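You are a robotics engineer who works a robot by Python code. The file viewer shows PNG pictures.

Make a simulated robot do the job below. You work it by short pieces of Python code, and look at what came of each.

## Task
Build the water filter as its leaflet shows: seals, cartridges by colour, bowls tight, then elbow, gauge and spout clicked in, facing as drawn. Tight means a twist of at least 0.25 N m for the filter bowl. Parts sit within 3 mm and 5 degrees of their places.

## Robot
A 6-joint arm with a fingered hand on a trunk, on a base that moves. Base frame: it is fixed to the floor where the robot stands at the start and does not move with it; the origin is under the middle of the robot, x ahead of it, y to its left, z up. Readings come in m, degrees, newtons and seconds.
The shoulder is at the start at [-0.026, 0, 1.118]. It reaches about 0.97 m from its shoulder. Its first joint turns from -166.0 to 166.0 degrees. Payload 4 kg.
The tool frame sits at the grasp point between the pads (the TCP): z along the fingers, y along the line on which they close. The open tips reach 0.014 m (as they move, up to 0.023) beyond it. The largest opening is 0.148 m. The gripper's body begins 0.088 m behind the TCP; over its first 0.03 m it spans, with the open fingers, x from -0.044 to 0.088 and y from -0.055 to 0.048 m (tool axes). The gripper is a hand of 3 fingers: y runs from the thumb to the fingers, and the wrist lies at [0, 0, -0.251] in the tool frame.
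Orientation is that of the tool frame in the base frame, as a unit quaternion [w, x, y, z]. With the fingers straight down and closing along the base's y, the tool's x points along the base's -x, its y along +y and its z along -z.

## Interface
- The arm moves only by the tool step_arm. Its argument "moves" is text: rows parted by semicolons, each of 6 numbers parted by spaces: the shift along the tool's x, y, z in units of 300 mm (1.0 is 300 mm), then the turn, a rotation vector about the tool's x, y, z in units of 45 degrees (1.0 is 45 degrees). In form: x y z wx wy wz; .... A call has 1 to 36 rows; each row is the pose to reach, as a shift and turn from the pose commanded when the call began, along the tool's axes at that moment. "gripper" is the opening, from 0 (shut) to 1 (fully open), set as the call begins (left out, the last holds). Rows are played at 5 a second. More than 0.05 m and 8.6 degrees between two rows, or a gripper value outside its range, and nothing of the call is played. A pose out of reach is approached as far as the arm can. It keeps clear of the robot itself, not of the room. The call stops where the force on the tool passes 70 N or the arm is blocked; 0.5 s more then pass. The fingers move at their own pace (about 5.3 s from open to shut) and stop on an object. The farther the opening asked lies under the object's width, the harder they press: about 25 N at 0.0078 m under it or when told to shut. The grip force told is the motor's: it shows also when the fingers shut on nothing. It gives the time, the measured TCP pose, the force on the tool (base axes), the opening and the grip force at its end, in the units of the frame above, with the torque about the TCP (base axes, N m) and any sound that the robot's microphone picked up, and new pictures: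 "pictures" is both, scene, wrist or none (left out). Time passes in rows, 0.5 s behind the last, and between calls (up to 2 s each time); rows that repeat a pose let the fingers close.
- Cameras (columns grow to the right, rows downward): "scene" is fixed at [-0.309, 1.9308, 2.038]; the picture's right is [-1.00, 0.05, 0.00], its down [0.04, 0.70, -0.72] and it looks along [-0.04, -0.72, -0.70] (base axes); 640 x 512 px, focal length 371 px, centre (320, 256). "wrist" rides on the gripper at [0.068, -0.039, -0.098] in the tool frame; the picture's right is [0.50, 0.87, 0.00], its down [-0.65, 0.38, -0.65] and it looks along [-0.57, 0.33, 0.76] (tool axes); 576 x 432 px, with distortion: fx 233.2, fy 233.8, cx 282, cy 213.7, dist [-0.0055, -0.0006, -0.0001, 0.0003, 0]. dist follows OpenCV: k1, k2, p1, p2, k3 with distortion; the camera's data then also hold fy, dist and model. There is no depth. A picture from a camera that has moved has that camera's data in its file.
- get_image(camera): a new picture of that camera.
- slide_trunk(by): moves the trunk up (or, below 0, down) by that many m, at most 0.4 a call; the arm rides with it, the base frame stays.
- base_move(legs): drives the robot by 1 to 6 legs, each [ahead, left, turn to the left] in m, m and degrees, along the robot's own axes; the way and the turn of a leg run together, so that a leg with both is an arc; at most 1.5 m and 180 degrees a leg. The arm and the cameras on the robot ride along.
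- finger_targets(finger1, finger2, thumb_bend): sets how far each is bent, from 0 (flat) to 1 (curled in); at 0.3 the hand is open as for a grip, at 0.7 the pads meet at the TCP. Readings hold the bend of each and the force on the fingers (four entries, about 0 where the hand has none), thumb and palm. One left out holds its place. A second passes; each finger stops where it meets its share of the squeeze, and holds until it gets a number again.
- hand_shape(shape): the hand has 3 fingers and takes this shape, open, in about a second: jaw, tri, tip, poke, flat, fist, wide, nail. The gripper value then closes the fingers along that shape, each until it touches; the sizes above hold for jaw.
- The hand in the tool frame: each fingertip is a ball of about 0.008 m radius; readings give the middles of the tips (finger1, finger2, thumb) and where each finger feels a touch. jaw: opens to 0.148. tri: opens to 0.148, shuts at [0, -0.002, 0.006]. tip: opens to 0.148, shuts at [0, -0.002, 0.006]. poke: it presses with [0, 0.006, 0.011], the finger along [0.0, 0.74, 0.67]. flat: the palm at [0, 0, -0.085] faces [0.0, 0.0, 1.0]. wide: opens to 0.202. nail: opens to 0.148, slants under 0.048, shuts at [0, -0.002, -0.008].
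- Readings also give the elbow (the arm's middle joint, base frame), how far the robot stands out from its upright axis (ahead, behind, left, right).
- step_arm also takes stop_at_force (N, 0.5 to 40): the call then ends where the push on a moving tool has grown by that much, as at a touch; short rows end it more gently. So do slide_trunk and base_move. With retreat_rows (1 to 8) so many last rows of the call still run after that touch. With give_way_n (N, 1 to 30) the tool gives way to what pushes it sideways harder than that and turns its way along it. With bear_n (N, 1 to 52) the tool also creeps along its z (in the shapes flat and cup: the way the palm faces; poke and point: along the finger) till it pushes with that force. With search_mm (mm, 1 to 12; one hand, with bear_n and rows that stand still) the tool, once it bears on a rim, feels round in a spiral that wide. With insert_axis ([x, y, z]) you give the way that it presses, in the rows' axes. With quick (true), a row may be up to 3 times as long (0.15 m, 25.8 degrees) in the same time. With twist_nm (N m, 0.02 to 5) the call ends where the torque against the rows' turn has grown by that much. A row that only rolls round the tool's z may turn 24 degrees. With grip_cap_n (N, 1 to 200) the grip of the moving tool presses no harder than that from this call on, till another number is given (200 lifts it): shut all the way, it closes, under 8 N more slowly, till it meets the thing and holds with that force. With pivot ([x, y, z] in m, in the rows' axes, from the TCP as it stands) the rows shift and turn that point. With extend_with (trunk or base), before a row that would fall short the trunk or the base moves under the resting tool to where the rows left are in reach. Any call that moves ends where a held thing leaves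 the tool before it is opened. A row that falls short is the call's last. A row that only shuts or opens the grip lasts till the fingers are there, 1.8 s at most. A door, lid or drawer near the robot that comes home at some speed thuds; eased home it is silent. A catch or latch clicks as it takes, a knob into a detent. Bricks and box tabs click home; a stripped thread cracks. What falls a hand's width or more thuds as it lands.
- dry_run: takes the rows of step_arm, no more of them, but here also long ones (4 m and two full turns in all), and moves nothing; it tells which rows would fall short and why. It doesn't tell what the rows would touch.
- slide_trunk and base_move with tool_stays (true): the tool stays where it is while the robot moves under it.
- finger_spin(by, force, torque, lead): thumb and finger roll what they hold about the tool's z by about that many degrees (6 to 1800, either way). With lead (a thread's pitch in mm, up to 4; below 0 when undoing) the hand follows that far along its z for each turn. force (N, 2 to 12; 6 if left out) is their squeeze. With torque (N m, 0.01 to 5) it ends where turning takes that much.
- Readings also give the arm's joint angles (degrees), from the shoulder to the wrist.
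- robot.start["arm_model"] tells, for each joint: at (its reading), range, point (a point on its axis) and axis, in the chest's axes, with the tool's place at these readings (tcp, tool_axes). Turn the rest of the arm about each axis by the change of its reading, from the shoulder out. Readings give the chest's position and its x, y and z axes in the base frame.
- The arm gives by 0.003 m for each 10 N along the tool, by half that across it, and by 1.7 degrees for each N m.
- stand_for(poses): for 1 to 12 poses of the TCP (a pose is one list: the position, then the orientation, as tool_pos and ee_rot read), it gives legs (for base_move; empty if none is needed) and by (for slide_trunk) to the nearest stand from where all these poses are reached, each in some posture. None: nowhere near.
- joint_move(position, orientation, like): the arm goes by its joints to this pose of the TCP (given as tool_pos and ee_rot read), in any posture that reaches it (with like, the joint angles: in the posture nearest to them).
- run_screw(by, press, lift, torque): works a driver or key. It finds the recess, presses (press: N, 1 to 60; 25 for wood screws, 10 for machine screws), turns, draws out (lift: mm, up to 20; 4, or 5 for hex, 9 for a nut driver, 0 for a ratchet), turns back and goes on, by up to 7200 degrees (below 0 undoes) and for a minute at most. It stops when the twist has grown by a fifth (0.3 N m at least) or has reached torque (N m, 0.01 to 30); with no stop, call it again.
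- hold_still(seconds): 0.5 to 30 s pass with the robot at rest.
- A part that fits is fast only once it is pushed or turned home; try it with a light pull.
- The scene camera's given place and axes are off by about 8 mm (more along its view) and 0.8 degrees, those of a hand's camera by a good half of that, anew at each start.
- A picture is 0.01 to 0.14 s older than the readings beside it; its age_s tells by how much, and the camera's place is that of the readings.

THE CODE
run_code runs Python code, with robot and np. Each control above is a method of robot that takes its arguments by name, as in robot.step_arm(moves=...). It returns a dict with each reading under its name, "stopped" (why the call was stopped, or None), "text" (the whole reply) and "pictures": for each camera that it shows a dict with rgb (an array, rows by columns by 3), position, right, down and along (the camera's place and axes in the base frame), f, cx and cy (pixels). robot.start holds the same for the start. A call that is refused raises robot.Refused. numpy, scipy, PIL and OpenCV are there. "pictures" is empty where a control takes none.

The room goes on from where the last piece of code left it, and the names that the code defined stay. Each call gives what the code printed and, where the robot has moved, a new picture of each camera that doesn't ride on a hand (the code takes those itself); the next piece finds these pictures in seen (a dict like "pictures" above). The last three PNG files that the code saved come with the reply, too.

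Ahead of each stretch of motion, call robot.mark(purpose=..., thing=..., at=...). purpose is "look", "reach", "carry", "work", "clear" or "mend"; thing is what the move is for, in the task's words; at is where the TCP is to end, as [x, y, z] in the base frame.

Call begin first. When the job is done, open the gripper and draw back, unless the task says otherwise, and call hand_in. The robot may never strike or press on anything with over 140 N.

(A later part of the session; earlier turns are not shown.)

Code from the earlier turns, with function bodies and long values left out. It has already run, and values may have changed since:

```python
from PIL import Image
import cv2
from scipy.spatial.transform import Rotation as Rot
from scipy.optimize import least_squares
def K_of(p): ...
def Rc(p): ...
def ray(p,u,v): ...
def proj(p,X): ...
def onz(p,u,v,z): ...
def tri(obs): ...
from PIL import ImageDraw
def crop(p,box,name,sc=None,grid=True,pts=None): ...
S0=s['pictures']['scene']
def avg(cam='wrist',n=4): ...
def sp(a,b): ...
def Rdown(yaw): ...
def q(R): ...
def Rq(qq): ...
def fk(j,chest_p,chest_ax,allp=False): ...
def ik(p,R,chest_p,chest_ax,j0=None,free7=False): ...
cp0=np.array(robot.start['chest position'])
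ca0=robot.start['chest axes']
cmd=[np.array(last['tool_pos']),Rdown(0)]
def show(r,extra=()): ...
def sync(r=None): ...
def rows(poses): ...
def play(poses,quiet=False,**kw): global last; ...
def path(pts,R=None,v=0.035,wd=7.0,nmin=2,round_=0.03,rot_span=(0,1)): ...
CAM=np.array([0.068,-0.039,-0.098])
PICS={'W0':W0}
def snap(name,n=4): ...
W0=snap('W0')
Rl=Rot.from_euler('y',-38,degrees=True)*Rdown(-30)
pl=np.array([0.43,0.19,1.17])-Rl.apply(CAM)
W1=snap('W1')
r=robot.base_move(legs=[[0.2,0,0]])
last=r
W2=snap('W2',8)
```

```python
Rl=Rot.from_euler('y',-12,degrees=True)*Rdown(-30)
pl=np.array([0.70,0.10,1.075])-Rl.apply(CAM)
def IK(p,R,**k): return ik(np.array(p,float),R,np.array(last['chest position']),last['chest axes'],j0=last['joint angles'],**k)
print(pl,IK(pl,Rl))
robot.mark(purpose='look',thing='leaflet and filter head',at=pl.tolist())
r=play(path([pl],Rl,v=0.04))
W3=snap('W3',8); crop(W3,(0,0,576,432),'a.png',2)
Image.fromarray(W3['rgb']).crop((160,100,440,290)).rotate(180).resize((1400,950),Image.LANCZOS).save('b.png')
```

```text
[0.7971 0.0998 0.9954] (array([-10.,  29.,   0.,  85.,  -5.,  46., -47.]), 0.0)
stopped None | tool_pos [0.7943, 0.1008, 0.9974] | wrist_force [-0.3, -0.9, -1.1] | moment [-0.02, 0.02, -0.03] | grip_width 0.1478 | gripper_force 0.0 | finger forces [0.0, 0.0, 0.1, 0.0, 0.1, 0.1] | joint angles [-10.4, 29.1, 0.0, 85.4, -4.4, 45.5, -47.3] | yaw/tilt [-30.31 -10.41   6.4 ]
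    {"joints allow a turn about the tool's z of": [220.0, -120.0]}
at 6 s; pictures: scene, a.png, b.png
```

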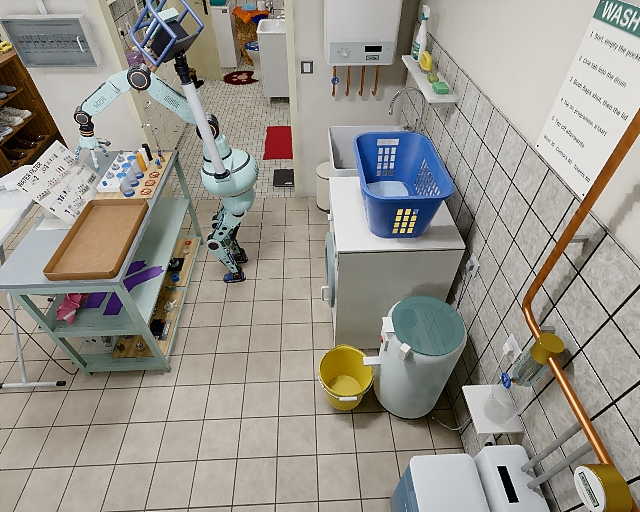

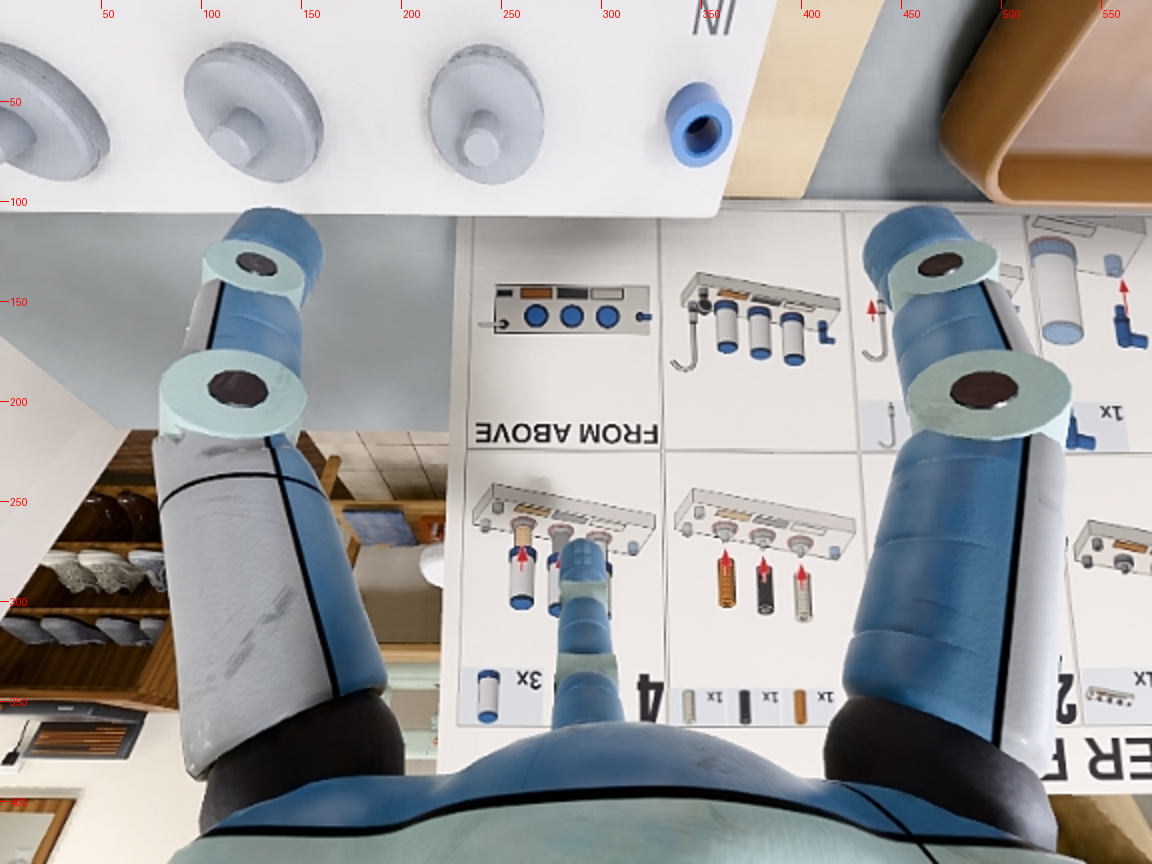

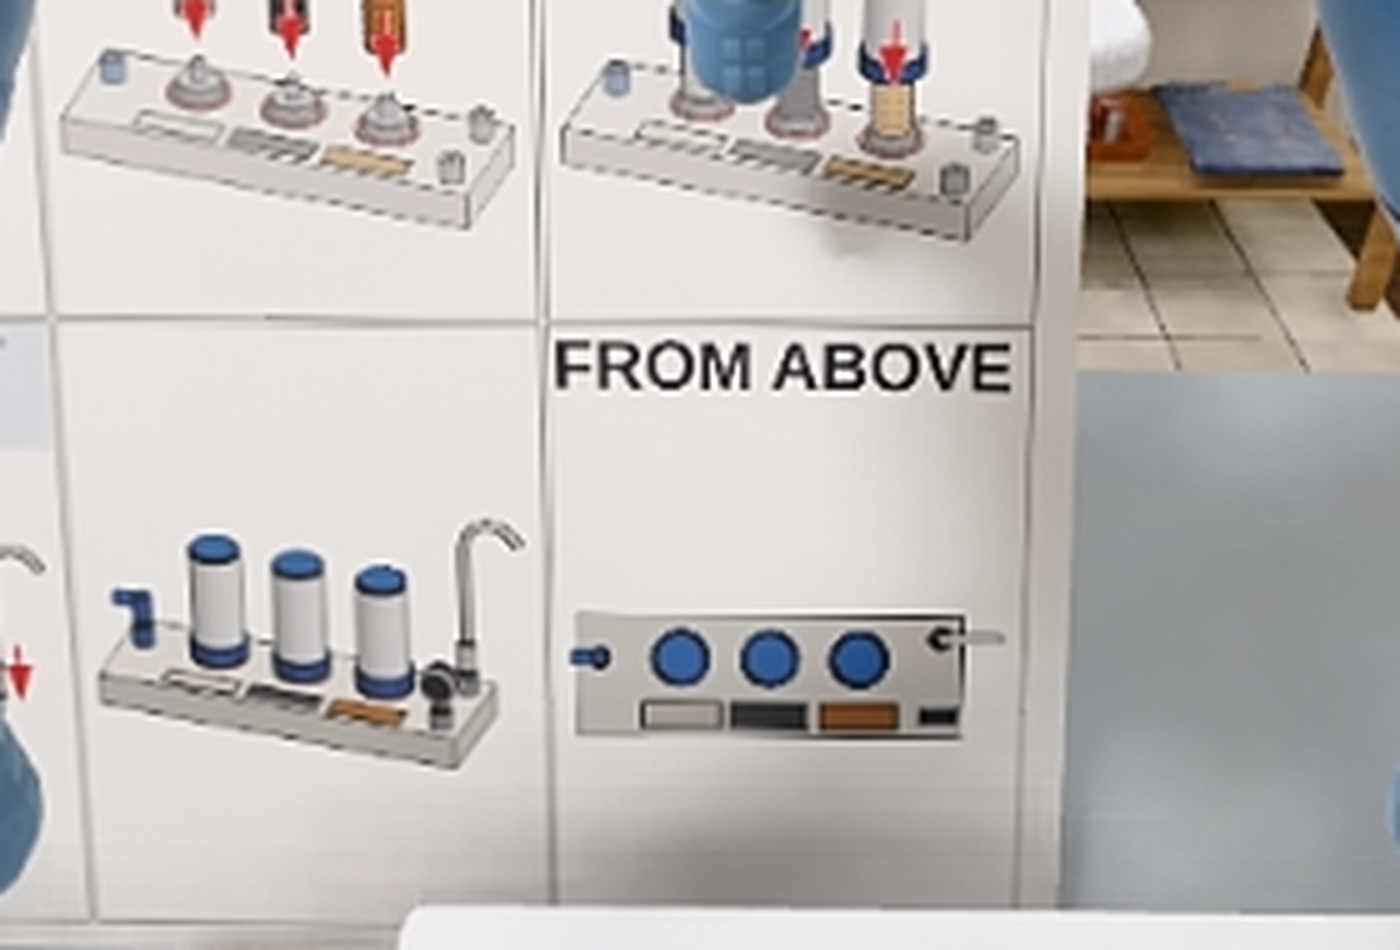

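```python
W3=snap('W3',16)
a=Image.fromarray(W3['rgb']).crop((232,132,282,172)).rotate(180).resize((750,600),Image.BICUBIC)
b=Image.fromarray(W3['rgb']).crop((328,130,378,170)).rotate(180).resize((750,600),Image.BICUBIC)
c=Image.fromarray(W2['rgb']).crop((350,46,400,86)).rotate(180).resize((750,600),Image.BICUBIC)
d=Image.fromarray(W0['rgb']).crop((236,183,286,223)).rotate(180).resize((750,600),Image.BICUBIC)
im=Image.new('RGB',(1500,1200));im.paste(a,(0,0));im.paste(b,(750,0));im.paste(c,(0,600));im.paste(d,(750,600));im.save('a.png')
crop(W3,(80,0,400,120),'b.png',5)
for k,p in PICS.items():
    tp,tR=p['tool']; print(k,tR.inv().apply(p['position']-tp),(tR.inv().as_matrix()@Rc(p)).T.ravel())
```

```text
W0 [ 0.0691 -0.0395 -0.0981] [ 0.4993  0.8664  0.0007 -0.6536  0.3772 -0.6561 -0.5687  0.3271  0.7547]
W1 [ 0.0687 -0.0406 -0.0978] [ 0.499   0.8666  0.0026 -0.655   0.379  -0.6537 -0.5675  0.3244  0.7567]
W2 [ 0.0669 -0.0401 -0.0961] [ 0.5003  0.8659 -0.0005 -0.6557  0.3786 -0.6533 -0.5655  0.3271  0.7572]
W3 [ 0.0673 -0.0391 -0.0967] [ 0.5     0.8661 -0.0026 -0.6556  0.3765 -0.6545 -0.5658  0.3289  0.7561]
at 6 s; pictures: a.png, b.png
```

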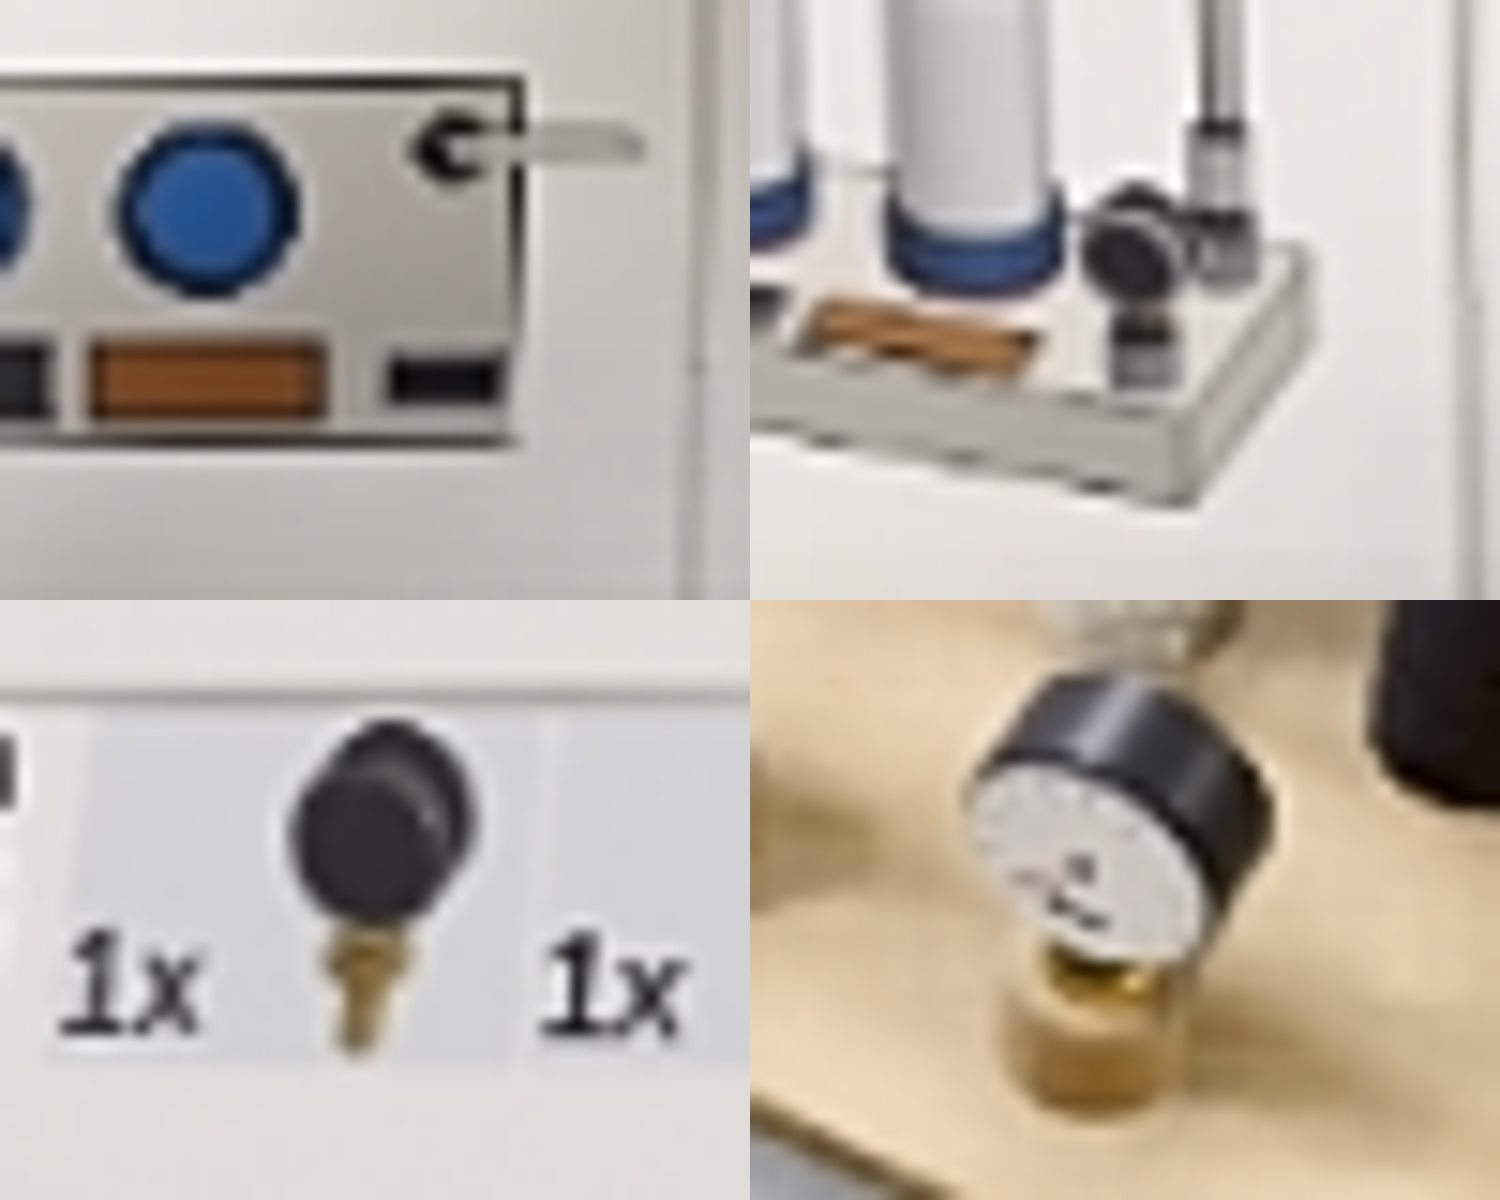

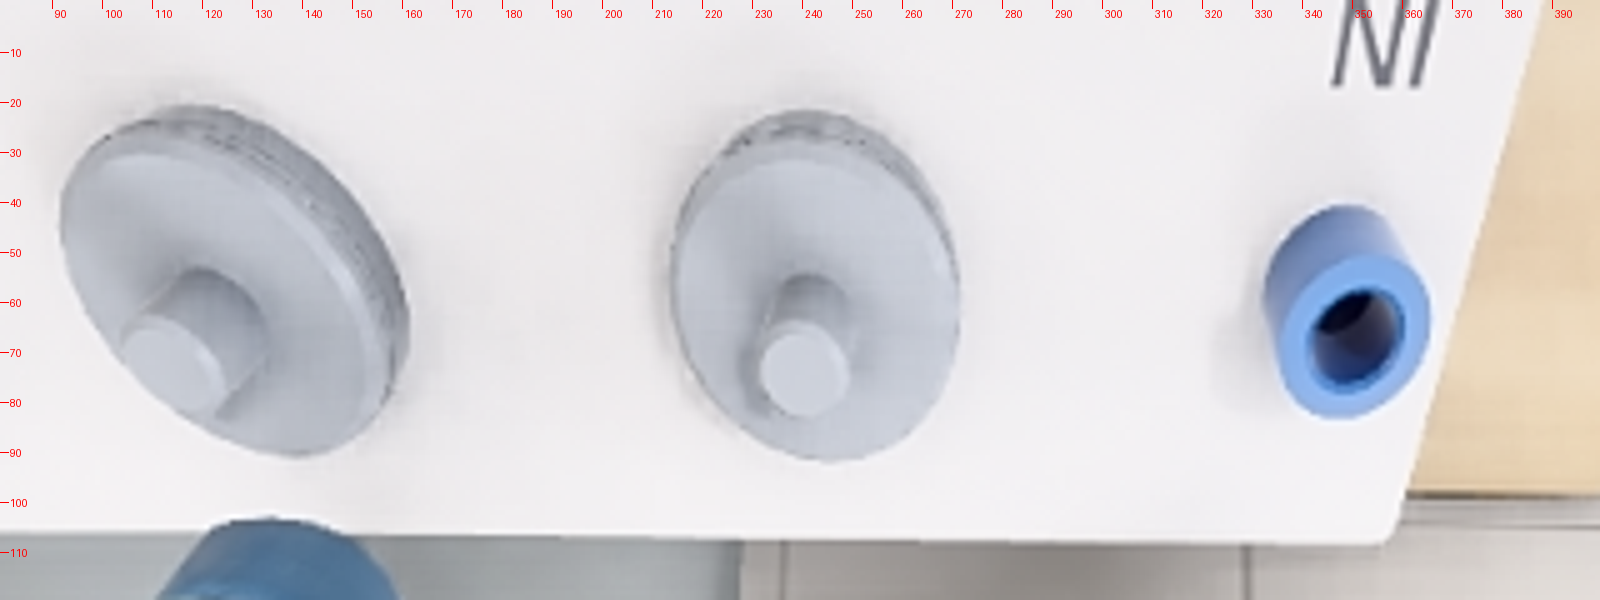

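```python
robot.mark(purpose='reach',thing='seal',at=[0.53,0.175,0.84])
r=play(path([[0.68,0.135,1.03],[0.56,0.175,1.02],[0.525,0.175,0.99]],Rdown(-90),v=0.04))
W4=snap('W4',8); crop(W4,(0,0,576,432),'a.png',2)
crop(W4,(150,20,450,280),'b.png',5)
```

```text
stopped None | tool_pos [0.5231, 0.1753, 0.9894] | wrist_force [0.5, -0.5, 0.2] | moment [-0.01, 0.0, 0.02] | grip_width 0.1478 | gripper_force 0.1 | finger forces [0.1, 0.0, 0.0, 0.0, 0.0, 0.1] | joint angles [-28.6, 6.4, 0.0, 124.8, -5.8, 41.7, 32.6] | yaw/tilt [-89.68  -0.     0.16]
    {"joints allow a turn about the tool's z of": [140.0, -200.0]}
at 9 s; pictures: scene, a.png, b.png
```

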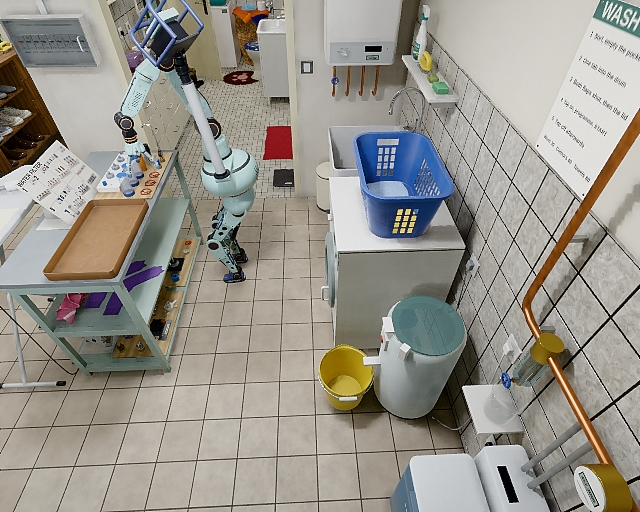

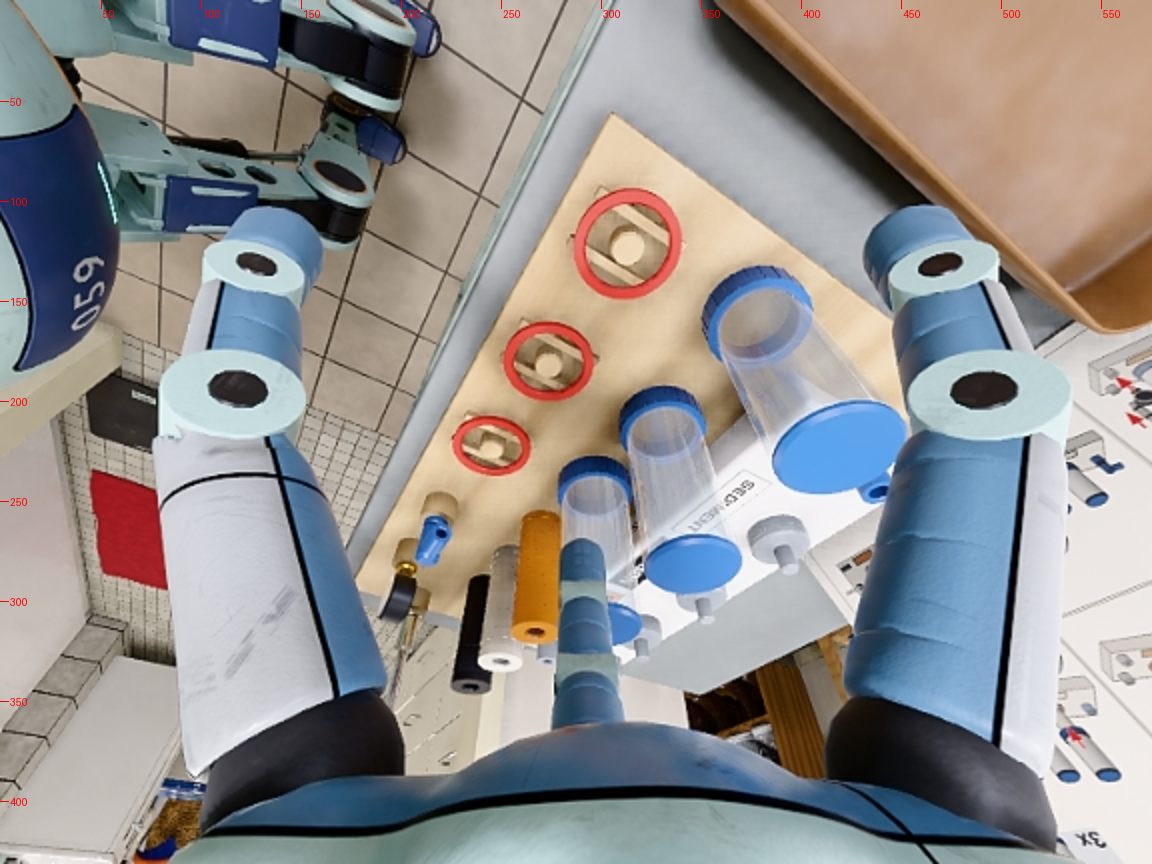

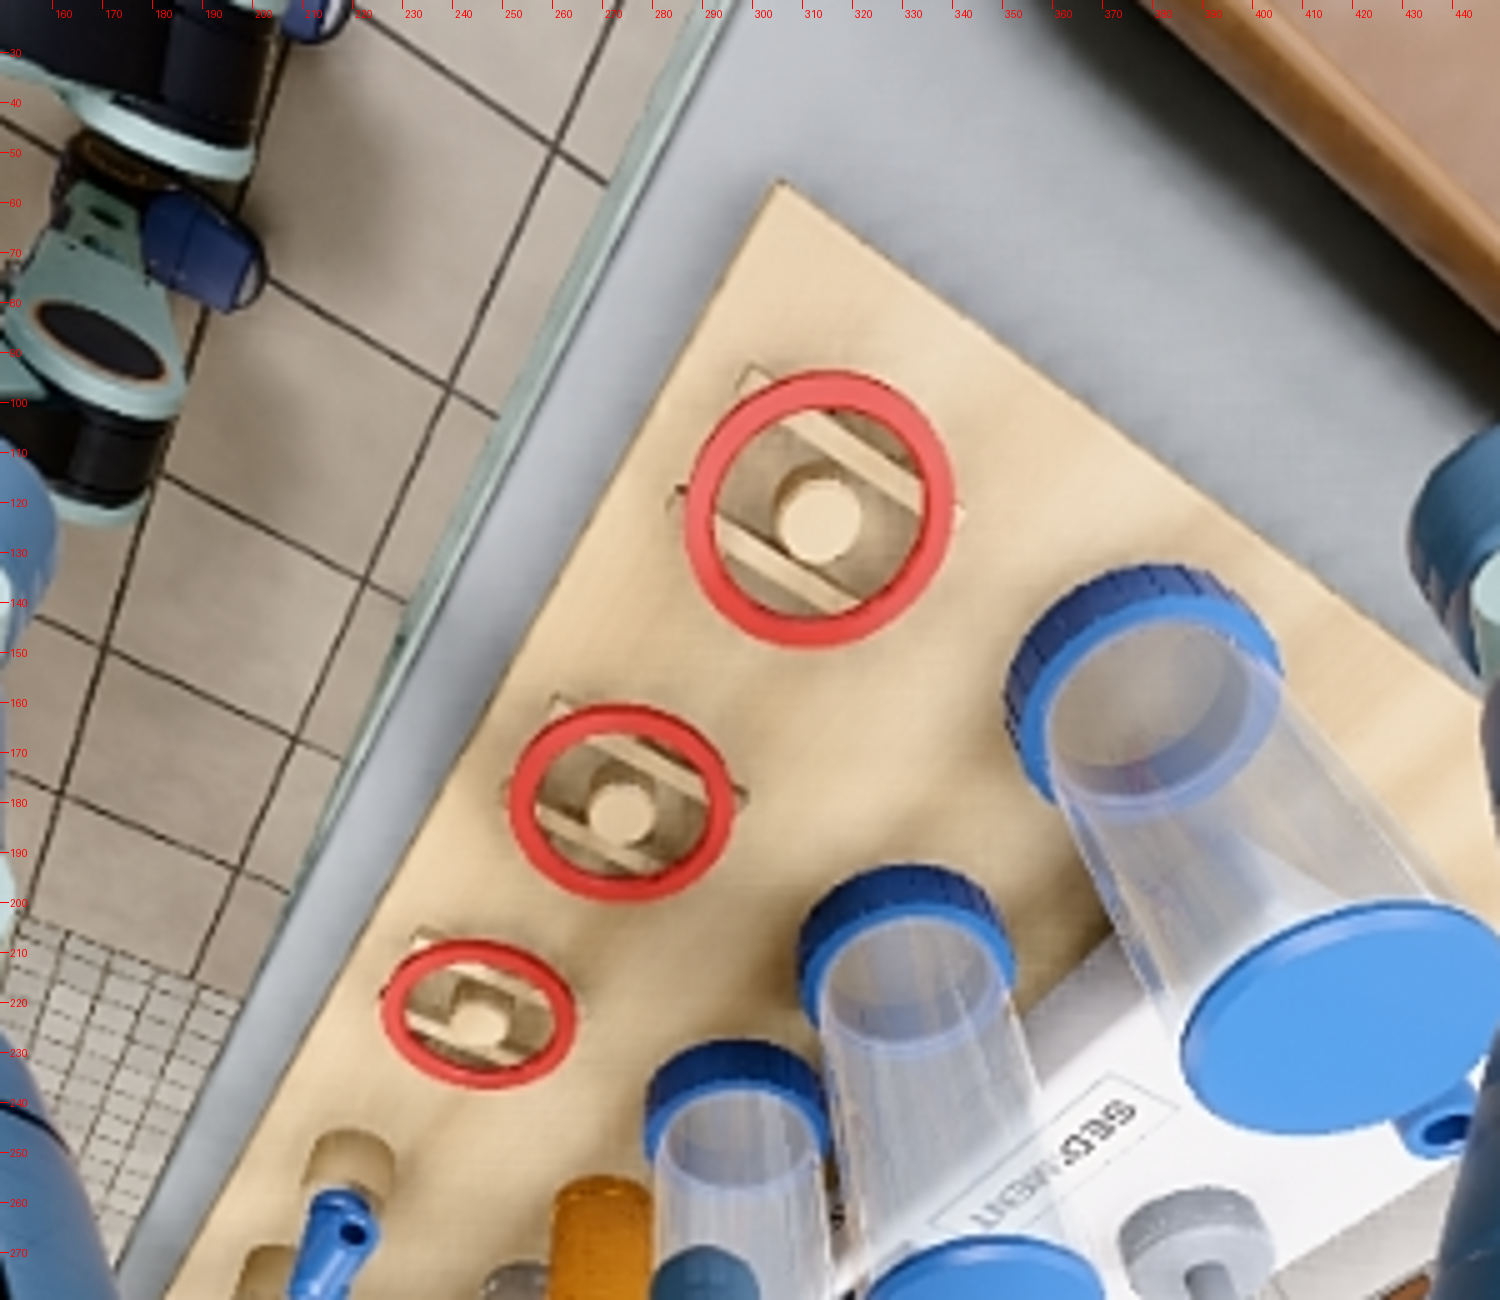

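```python
from scipy.ndimage import map_coordinates,gaussian_filter1d
def onz_many(p,uv,z):
    d=np.array(p.get('dist',np.zeros(5)),float)
    x=cv2.undistortPoints(np.array(uv,float).reshape(-1,1,2),K_of(p),d)[:,0]
    r=np.c_[x,np.ones(len(x))]@Rc(p).T;o=np.array(p['position'])
    return o+r*((z-o[2])/r[:,2])[:,None]
def circ(c,r,n=72,th=None):
    if th is None: th=np.arange(n)*2*np.pi/n
    return np.array(c)+r*np.c_[np.cos(th),np.sin(th),0*th]
def fitc(p,uv,z,r,win=(3,1.5,1.0),fixr=False,arc=None,minc=6):
    c=onz(p,*uv,z);img=p['rgb'].astype(float);H,Wd=img.shape[:2]
    th=np.arange(72)*2*np.pi/72 if arc is None else np.radians(np.concatenate([np.arange(a,b,4.) for a,b in arc]))
    for w in win:
        U=proj(p,circ(c,r,th=th));T=proj(p,circ(c,r,th=th+.01))-U;N=np.c_[T[:,1],-T[:,0]];N/=np.linalg.norm(N,axis=1)[:,None]
        ts=np.arange(-w-1,w+1.01,.1);E=[];G=[]
        for u,n in zip(U,N):
            pts=u+ts[:,None]*n
            if pts.min()<0 or pts[:,0].max()>Wd-1 or pts[:,1].max()>H-1: continue
            v=np.array([map_coordinates(img[...,k],[pts[:,1],pts[:,0]],order=1) for k in range(3)])
            g=np.linalg.norm(gaussian_filter1d(v,5,axis=1,order=1,mode='nearest'),axis=0)*10
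            g[np.abs(ts)>w]=0;i=g.argmax()
            if g[i]>minc and abs(ts[i])<w-.05: E.append(pts[i]);G.append(g[i])
        if len(E)<6: return None
        E=np.array(E);X=onz_many(p,E,z)[:,:2];px=np.linalg.norm(c-p['position'])/p['f']
        f=lambda x:(np.linalg.norm(X-x[:2],axis=1)-(r if fixr else x[2]))/px
        s=least_squares(f,[c[0],c[1],r],loss='cauchy',f_scale=.3,x_scale=.001)
        c=np.r_[s.x[:2],z];r=r if fixr else s.x[2]
    return dict(uv=proj(p,c)[0],c=c,r=r,E=E,rr=r/(p['position'][2]-z),inl=float(np.sum(np.abs(s.fun)<.4)/len(th)))
def montage(items,name,size=260,cols=5):
    rws=(len(items)+cols-1)//cols; M=Image.new('RGB',(cols*size,rws*size))
    for i,(lab,p,f) in enumerate(items):
        U=proj(p,circ(f['c'],f['r'],40));h=int(np.abs(U-f['uv']).max()+5);u,v=np.round(f['uv']).astype(int)
        im=Image.fromarray(p['rgb']).crop((u-h,v-h,u+h,v+h)).resize((size,size),Image.BICUBIC);d=ImageDraw.Draw(im);sc=size/(2*h)
        for a,b in U:
            X=(a-u+h+.5)*sc;Y=(b-v+h+.5)*sc;d.ellipse([X-1,Y-1,X+1,Y+1],fill=(0,255,0))
        d.text((2,2),lab+' r%.1f %.2f'%(f['r']*1e3,f['inl']),fill=(255,0,0));M.paste(im,((i%cols)*size,(i//cols)*size))
    M.save(name)
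GEO={'seal':(.835,.0275),'bowl':(.953,.025),'cart':(.927,.0065),'port':(.885,.0055),'spig':(.895,.0062)}
OBS={}
def addobs(pn,d,items=None,**kw):
    for n,uv in d.items():
        z,r=GEO[n[:4]];f=fitc(PICS[pn],uv,z,r,**kw)
        if f is None: print('fail',pn,n);continue
        OBS[(pn,n)]=f
        if items is not None: items.append((pn+n,PICS[pn],f))
it=[]
addobs('W0',{'seal1':(372,248),'seal2':(347.7,236.7),'seal3':(321,224.5),'bowl1':(360,302.5),'bowl2':(329.7,293),'cartO':(279.3,262.8),'cartW':(255.7,253.8),'cartB':(229,244.5),'portS':(206.7,266.3),'portG':(217,249),'portE':(316.2,297.8)},it,win=(1.5,1,1))
addobs('W1',{'bowl1':(281.5,50),'bowl2':(196,53.5),'bowl3':(121.5,51),'cartO':(53,27),'portS':(72,94.5),'portG':(23.5,56.5),'portE':(260,87),'spig3':(106.5,92),'spig2':(159,92.3),'spig1':(211.5,92.7)},it,win=(1.5,1,1))
addobs('W3',{'spig1':(240.5,73.2),'spig2':(114,72.3),'portE':(350.6,67.7)},it,win=(2,1,1))
addobs('W4',{'seal1':(313.3,122),'seal2':(273.6,181),'seal3':(245,223),'bowl2':(346.3,281.5),'bowl1':(418,224),'cartO':(267.5,315.5),'cartW':(249.5,330),'cartB':(234.7,342.5),'portE':(438.5,245),'spig1':(394.5,283),'spig2':(353,308.5),'spig3':(320.5,327.5)},it,win=(2,1,1))
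montage(it,'a.png',220,6)
```

```text
at 9 s; pictures: a.png
```

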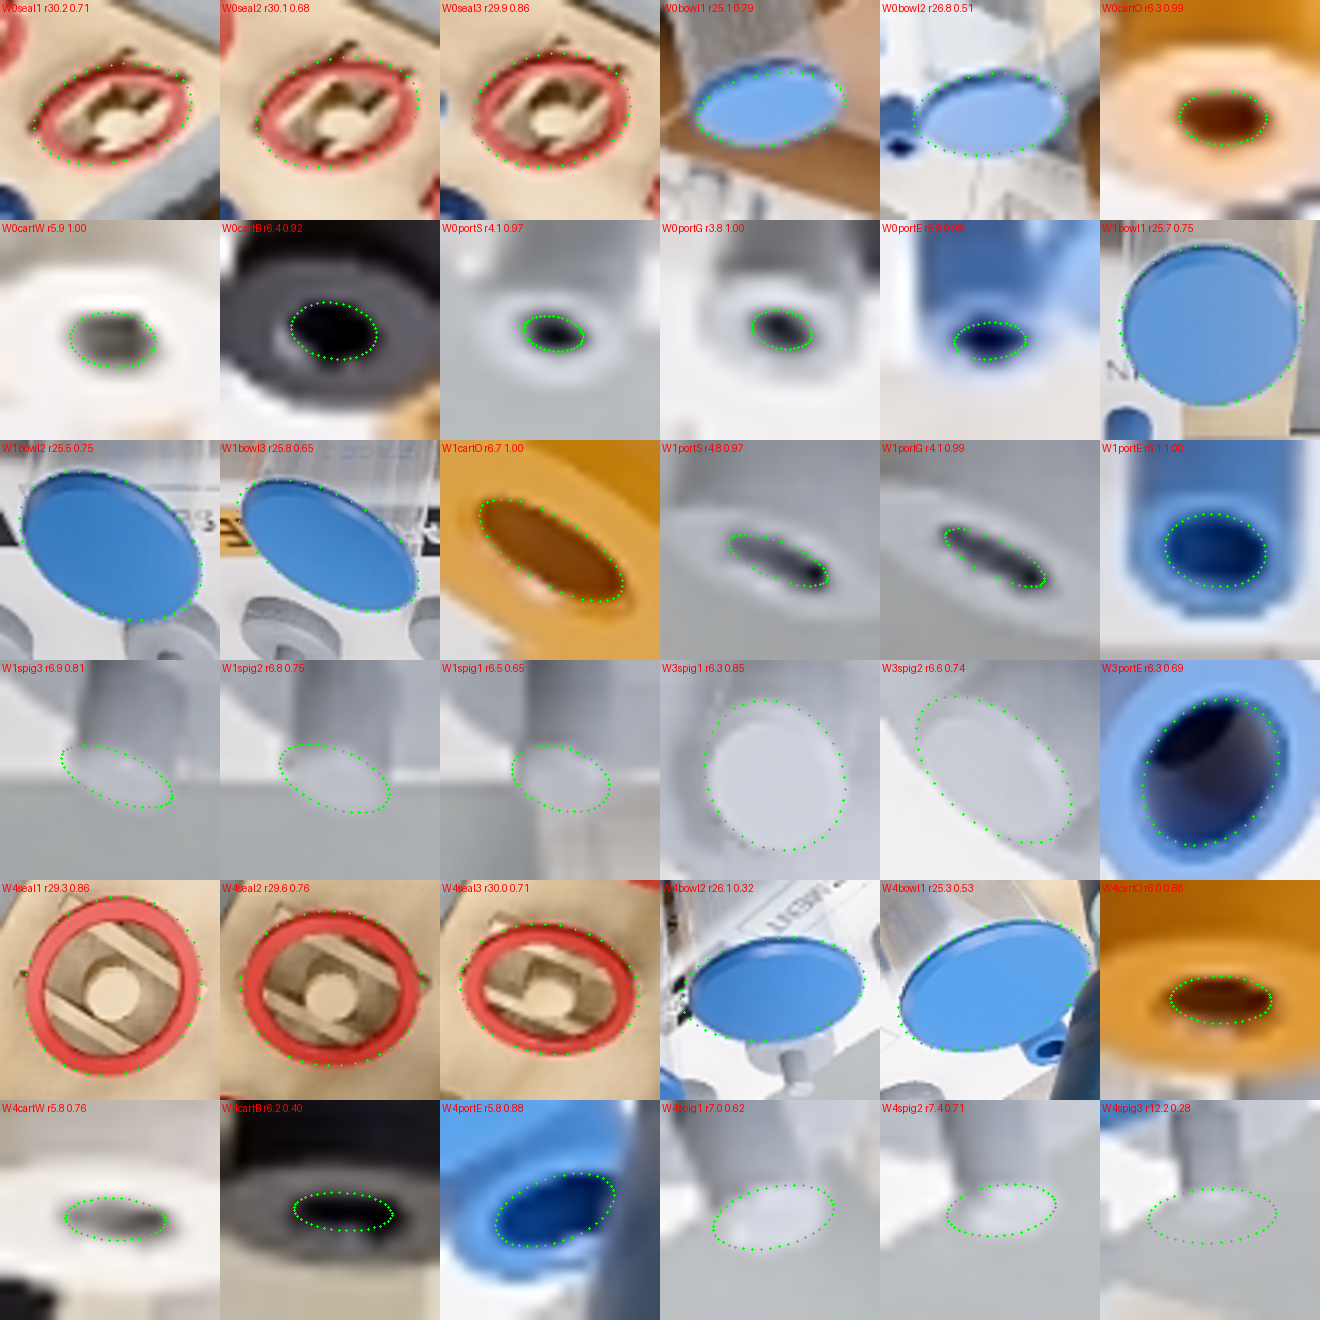

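```python
del OBS[('W4','spig3')]
def man(pn,n,uv,s=.6): OBS[(pn,n)]=dict(uv=np.array(uv,float),s=s)
man('W4','spig3',(320.5,327.3));man('W4','cornL',(305.3,55.3));man('W0','cornL',(393.7,242.3))
CAL=dict(r=np.zeros(3),t=np.zeros(3),f=0.,per={},g=np.zeros(3))
def corr(p,r=None,t=None,f=None,per=None,g=None):
    r=CAL['r'] if r is None else r;t=CAL['t'] if t is None else t;f=CAL['f'] if f is None else f
    R=Rot.from_matrix(Rc(p)).as_matrix();o=np.array(p['position'])+R@t;R=R@Rot.from_rotvec(r).as_matrix()
    if per is not None: o=o+per[:3];R=Rot.from_rotvec(per[3:]).as_matrix()@R
    if g is not None:
        G=Rot.from_rotvec([0,0,g[2]]).as_matrix();o=G@o+[g[0],g[1],0];R=G@R
    d=dict(p);d.update(position=o,right=R[:,0],down=R[:,1],along=R[:,2],f=p['f']*(1+f),fy=p['fy']*(1+f));return d
def CP(n): return corr(PICS[n],per=CAL['per'].get(n),g=CAL['g'] if n in('W0','W1') else None)
PT={}
def BA(sp_=.0006,sr=.1,verbose=True,sf=.003):
    names=sorted({n for _,n in OBS if sum(1 for k in OBS if k[1]==n)>1});pn=sorted({p for p,n in OBS if n in names})
    X0=[tri([(PICS[p],*o['uv']) for (p,m),o in OBS.items() if m==n])[0] for n in names]
    by={p:[(names.index(n),o) for (pp,n),o in OBS.items() if pp==p and n in names] for p in pn}
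    def un(x): return x[:3],x[3:6],x[6],x[7:10],x[10:10+6*len(pn)].reshape(-1,6),x[10+6*len(pn):].reshape(-1,3)
    def f(x,det=False):
        r,t,ff,g,per,X=un(x);res=[];D={}
        for i,p in enumerate(pn):
            c=corr(PICS[p],r,t,ff,per[i],g if p in('W0','W1') else None)
            e=proj(c,X[[k for k,_ in by[p]]])-np.array([o['uv'] for _,o in by[p]])
            for (k,_),ee in zip(by[p],e): D[(p,names[k])]=ee
            e=(e/np.array([o.get('s',.35) for _,o in by[p]])[:,None]).ravel()
            res.append(np.sign(e)*np.sqrt(8*(np.sqrt(1+e*e/4)-1)))
        if det: return D
        return np.concatenate(res+[r/np.radians(.35),t/.003,[ff/sf],g/[.004,.004,.004],(per/([sp_]*3+[np.radians(sr)]*3)).ravel()])
    s=least_squares(f,np.r_[np.zeros(10+6*len(pn)),np.ravel(X0)],x_scale=.001)
    r,t,ff,g,per,X=un(s.x);sd=un(np.sqrt(np.diag(np.linalg.inv(s.jac.T@s.jac))))
    CAL.update(r=r,t=t,f=ff,g=g,per=dict(zip(pn,per)))
    print('cost',round(2*s.cost,1),'dof',len(s.fun)-len(s.x),'r',np.degrees(r).round(2),np.degrees(sd[0]).round(2),'t',(t*1e3).round(1),(sd[1]*1e3).round(1),'f',round(ff,4),'g',g)
    for n,x,e in zip(names,X,sd[5]):
        PT[n]=x
        if verbose: print(n,x,(e*1e3).round(1),'r',[round(o['rr']*(CP(p)['position'][2]-x[2])*1e3,1) for (p,m),o in OBS.items() if m==n and 'rr' in o])
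    print('big',{k:v.round(1).tolist() for k,v in f(s.x,True).items() if np.abs(v).max()>.8})
np.set_printoptions(legacy='1.25')
BA()
```

```text
cost 21.3 dof 29 r [ 0.05 -0.74 -0.1 ] [0.12 0.15 0.16] t [-4.7  0.3 -3.6] [1.4 2.1 1.5] f 0.0 g [ 0.0003  0.0015 -0.0002]
bowl1 [0.6393 0.1833 0.9518] [1.3 1.2 2.9] r [25.4, 26.0, 26.1]
bowl2 [0.6432 0.0883 0.9509] [1.3 1.4 2.9] r [27.3, 25.9, 27.1]
cartB [ 0.6244 -0.1821  0.9291] [1.7 1.7 3. ] r [6.4, 6.2]
cartO [ 0.6272 -0.0617  0.9285] [1.5 1.6 2.9] r [6.3, 6.7, 6.1]
cartW [ 0.6263 -0.1215  0.9287] [1.6 1.7 3. ] r [5.9, 5.8]
cornL [0.5116 0.2255 0.8253] [1.4 1.3 3.9] r []
portE [0.7678 0.1448 0.8872] [1.1 1.2 3.1] r [5.9, 6.1, 6.3, 5.9]
portG [ 0.7052 -0.1913  0.8869] [1.9 1.8 3.4] r [3.9, 4.1]
portS [ 0.7853 -0.1921  0.887 ] [2.  1.9 3.4] r [4.1, 4.8]
seal1 [0.5513 0.1795 0.8372] [1.3 1.3 3.4] r [30.2, 29.4]
seal2 [0.5496 0.094  0.8377] [1.4 1.4 3.3] r [30.1, 29.6]
seal3 [0.5483 0.0086 0.838 ] [1.5 1.5 3.2] r [29.9, 30.0]
spig1 [0.7667 0.0646 0.9005] [1.1 1.5 3.1] r [6.4, 6.2, 6.9]
spig2 [ 0.7658 -0.0244  0.9001] [1.3 2.  3.2] r [6.7, 6.5, 7.3]
spig3 [ 0.772  -0.1195  0.8936] [4.7 4.7 4.6] r [7.0]
big {}
at 9 s; pictures: none, as the robot has not moved
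```

```python
robot.mark(purpose='reach',thing='seal',at=[0.551,0.1795,0.843])
r=play(path([[0.547,0.179,0.94],[0.5513,0.1795,0.875]],Rdown(-90),nmin=12),gripper=0.52)
print(r['fingertips'])
W5=snap('W5',6)
def tipsw(p): return p['tool'][0]+p['tool'][1].apply(p['tips'])
c=CP('W5')
crop(W5,(100,60,480,380),'a.png',4,pts=np.r_[proj(c,circ(PT['seal1'],.0297,36)),proj(c,tipsw(W5))])
crop(W4,(60,60,560,380),'b.png',3,pts=proj(CP('W4'),tipsw(W4)))
```

```text
stopped None | tool_pos [0.5487, 0.1784, 0.8748] | wrist_force [0.7, 0.2, 0.0] | moment [0.02, 0.0, 0.01] | grip_width 0.0768 | gripper_force 0.2 | finger forces [0.0, 0.0, 0.0, 0.0, 0.1, 0.1] | joint angles [-26.2, 23.5, 0.0, 123.7, -8.2, 25.7, 33.2] | yaw/tilt [-89.68  -0.     0.16]
    {"joints allow a turn about the tool's z of": [140.0, -200.0]}
[[0.0395, 0.0232, 0.0062], [-0.0407, 0.0234, 0.0052], [-0.0002, -0.0458, 0.0058]]
at 12 s; pictures: scene, a.png, b.png
```

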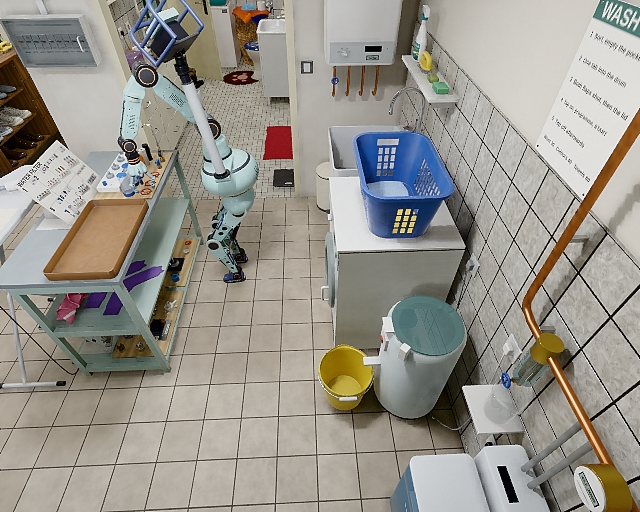

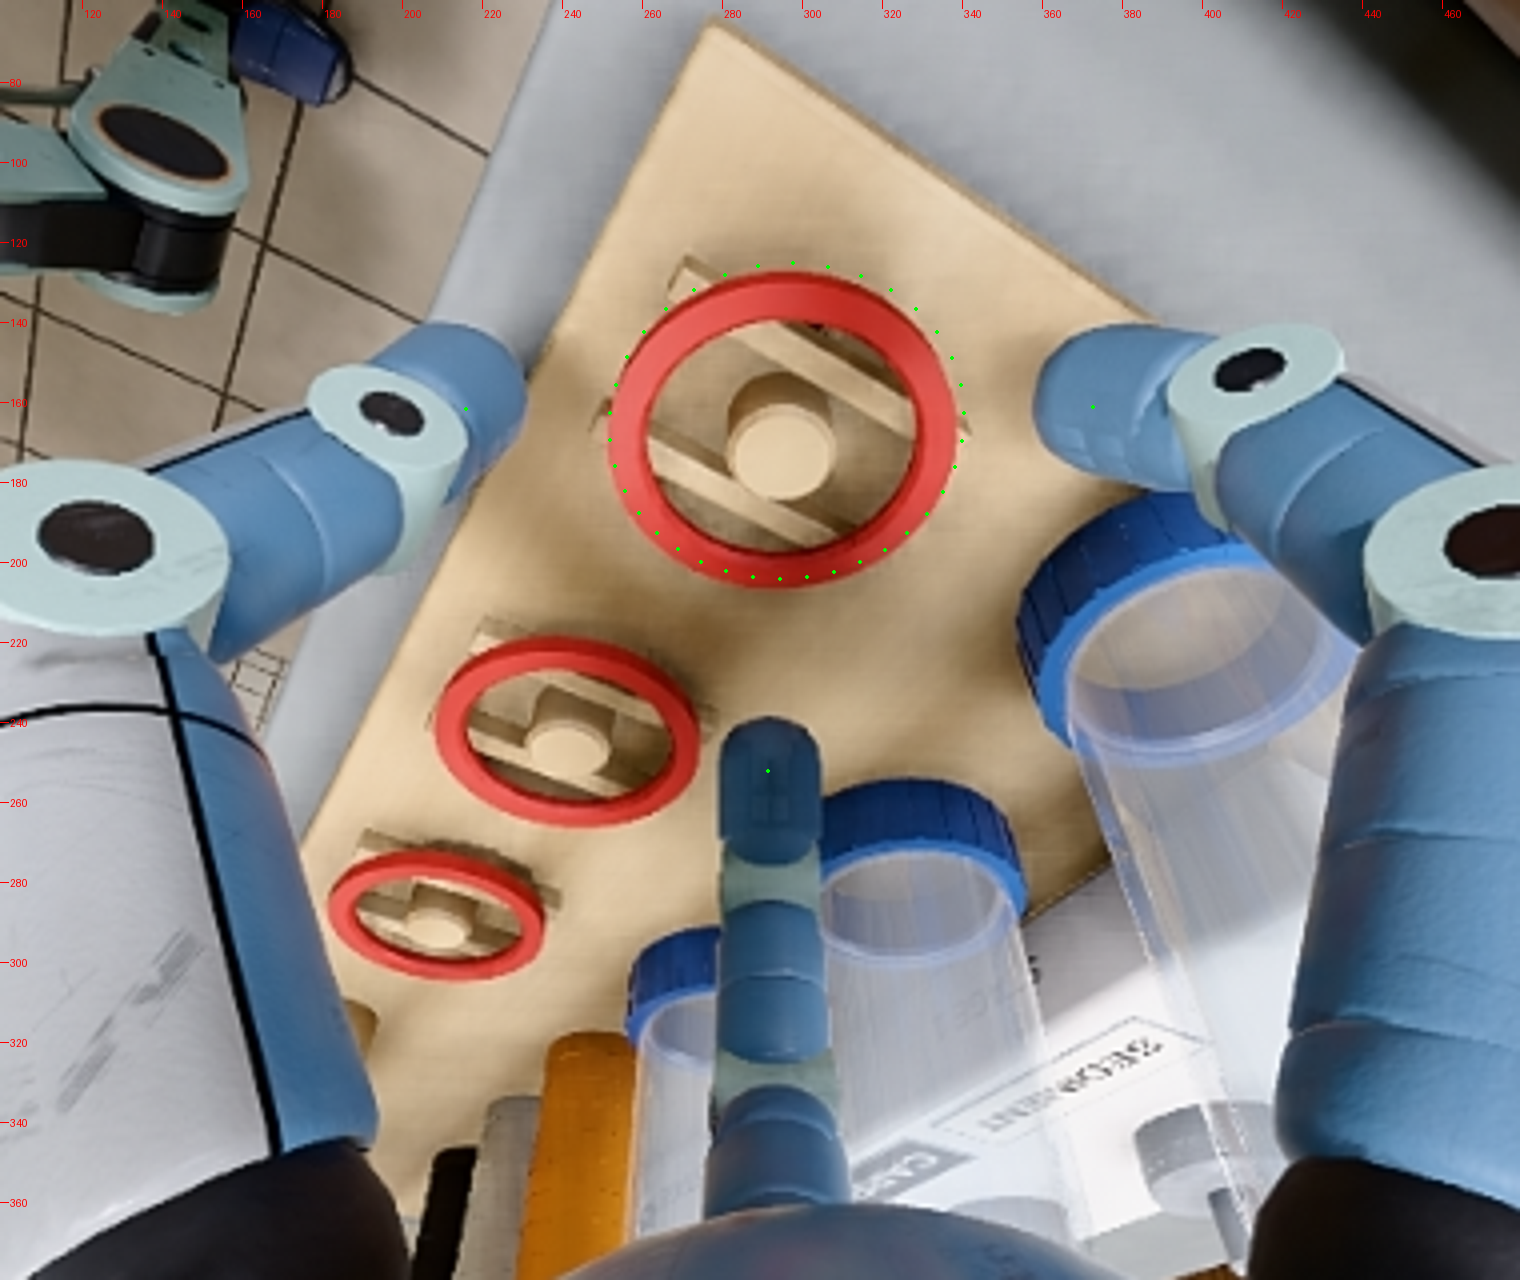

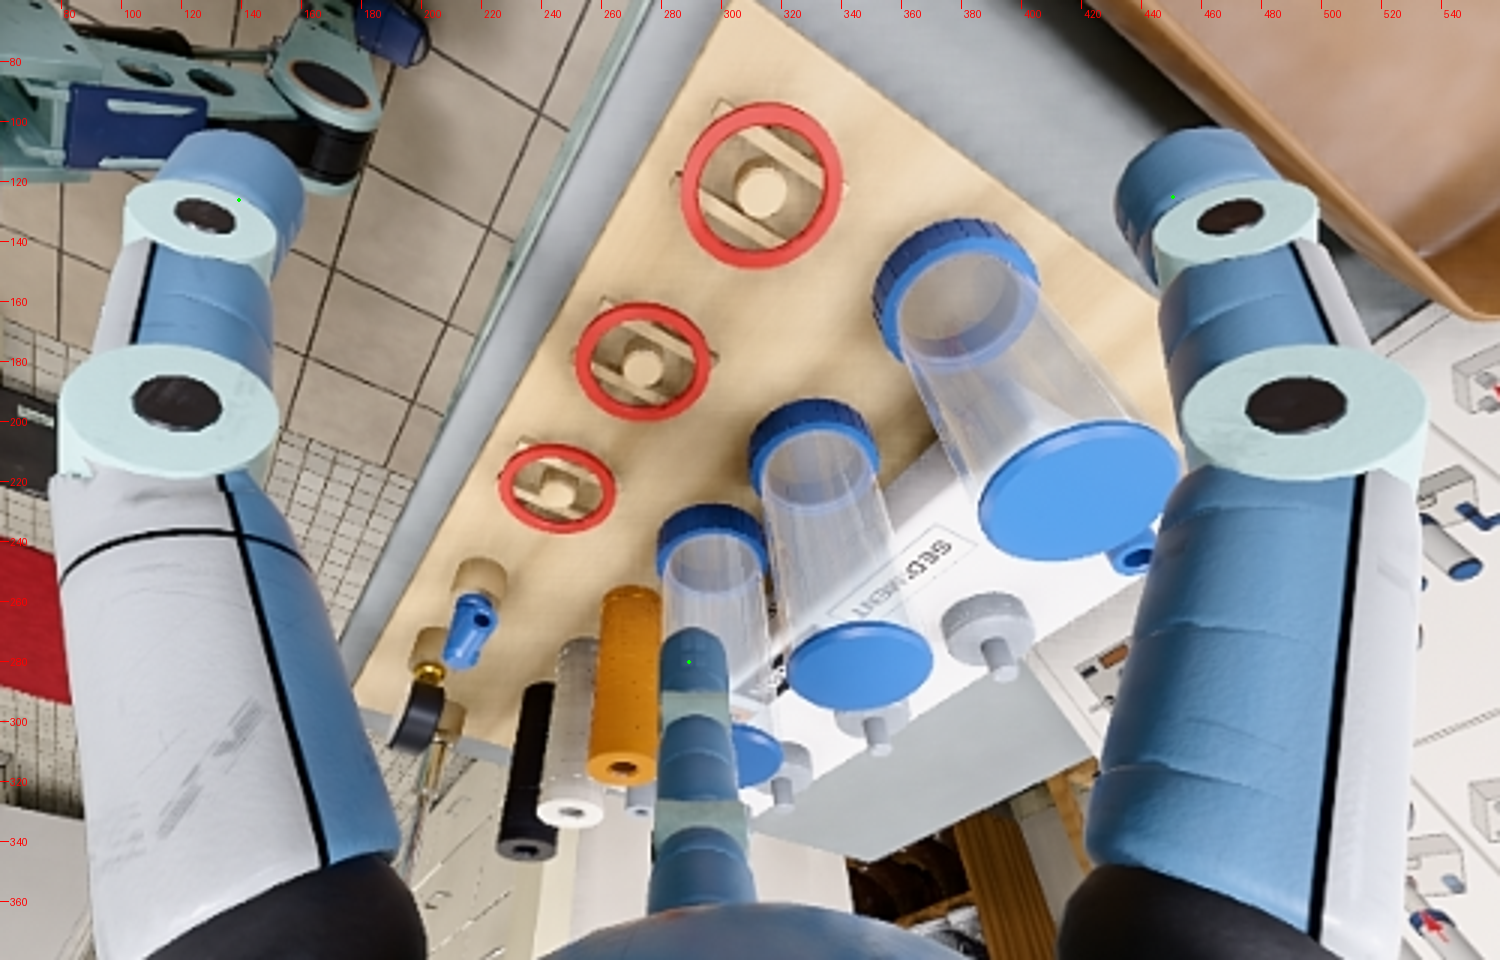

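```python
it=[]
GEO['seal']=(.835,.0295)
addobs('W5',{'seal1':(294.5,171),'seal2':(241,244),'seal3':(208.5,289)},it,win=(4,2,1,1))
man('W5','cornL',(277.5,64.5))
montage(it,'a.png',400,3)
BA()
for k in('W4','W5'):
    p=PICS[k];tp,tR=p['tool']; print(k,tR.inv().apply(p['position']-tp),(tR.inv().as_matrix()@Rc(p)).T.ravel())
c=CP('W5')
f=fitc(c,(294.5,171),PT['seal1'][2],.023,win=(4,2,1));print('inner',f['c'],f['r'])
for z in (.833,.835):
  print([onz(c,*u,z) for u in[(271,125),(266,135),(249,161),(247,168),(342,168)]])
```

```text
cost 28.3 dof 37 r [ 0.05 -0.68 -0.2 ] [0.12 0.15 0.15] t [-4.5  1.6 -4.3] [1.3 2.  1.5] f 0.0005 g [ 0.0019  0.0013 -0.0001]
bowl1 [0.6392 0.1831 0.9545] [1.2 1.1 2.7] r [25.3, 25.8, 25.9]
bowl2 [0.6433 0.0885 0.9537] [1.2 1.3 2.6] r [27.2, 25.7, 26.9]
cartB [ 0.6252 -0.1811  0.932 ] [1.7 1.6 2.8] r [6.4, 6.2]
cartO [ 0.6277 -0.0611  0.9314] [1.4 1.5 2.7] r [6.3, 6.6, 6.0]
cartW [ 0.627  -0.1207  0.9316] [1.5 1.6 2.7] r [5.9, 5.8]
cornL [0.512  0.2248 0.8284] [1.3 1.2 3.6] r []
portE [0.7674 0.1447 0.89  ] [1.  1.2 2.9] r [5.9, 6.1, 6.2, 5.8]
portG [ 0.7056 -0.1901  0.8901] [1.8 1.7 3.1] r [3.8, 4.0]
portS [ 0.7853 -0.1907  0.8903] [2.  1.8 3.2] r [4.1, 4.8]
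seal1 [0.5516 0.1789 0.8406] [1.2 1.2 3.1] r [30.1, 29.2, 29.2]
seal2 [0.5501 0.0938 0.8416] [1.3 1.4 2.9] r [30.0, 29.4, 28.5]
seal3 [0.5489 0.0087 0.8416] [1.4 1.5 2.8] r [29.7, 29.8, 28.4]
spig1 [0.7665 0.065  0.9033] [1.1 1.5 2.9] r [6.4, 6.2, 6.8]
spig2 [ 0.7657 -0.0235  0.903 ] [1.2 2.  3. ] r [6.6, 6.4, 7.3]
spig3 [ 0.7722 -0.1185  0.8966] [4.7 4.7 4.4] r [6.9]
big {}
W4 [ 0.068 -0.038 -0.098] [ 0.4983  0.8669  0.0013 -0.6555  0.3777 -0.6539 -0.5675  0.3251  0.7566]
W5 [ 0.0675 -0.0386 -0.0981] [ 0.4993  0.8664  0.0009 -0.6556  0.3785 -0.6533 -0.5664  0.3257  0.757 ]
inner [0.5507 0.1797 0.8406] 0.021686893833214774
[array([0.5238, 0.1959, 0.833 ]), array([0.524 , 0.1888, 0.833 ]), array([0.5223, 0.167 , 0.833 ]), array([0.5234, 0.1614, 0.833 ]), array([0.5803, 0.1946, 0.833 ])]
[array([0.5235, 0.1966, 0.835 ]), array([0.5237, 0.1896, 0.835 ]), array([0.5221, 0.168 , 0.835 ]), array([0.5231, 0.1625, 0.835 ]), array([0.5793, 0.1953, 0.835 ])]
at 12 s; pictures: a.png
```

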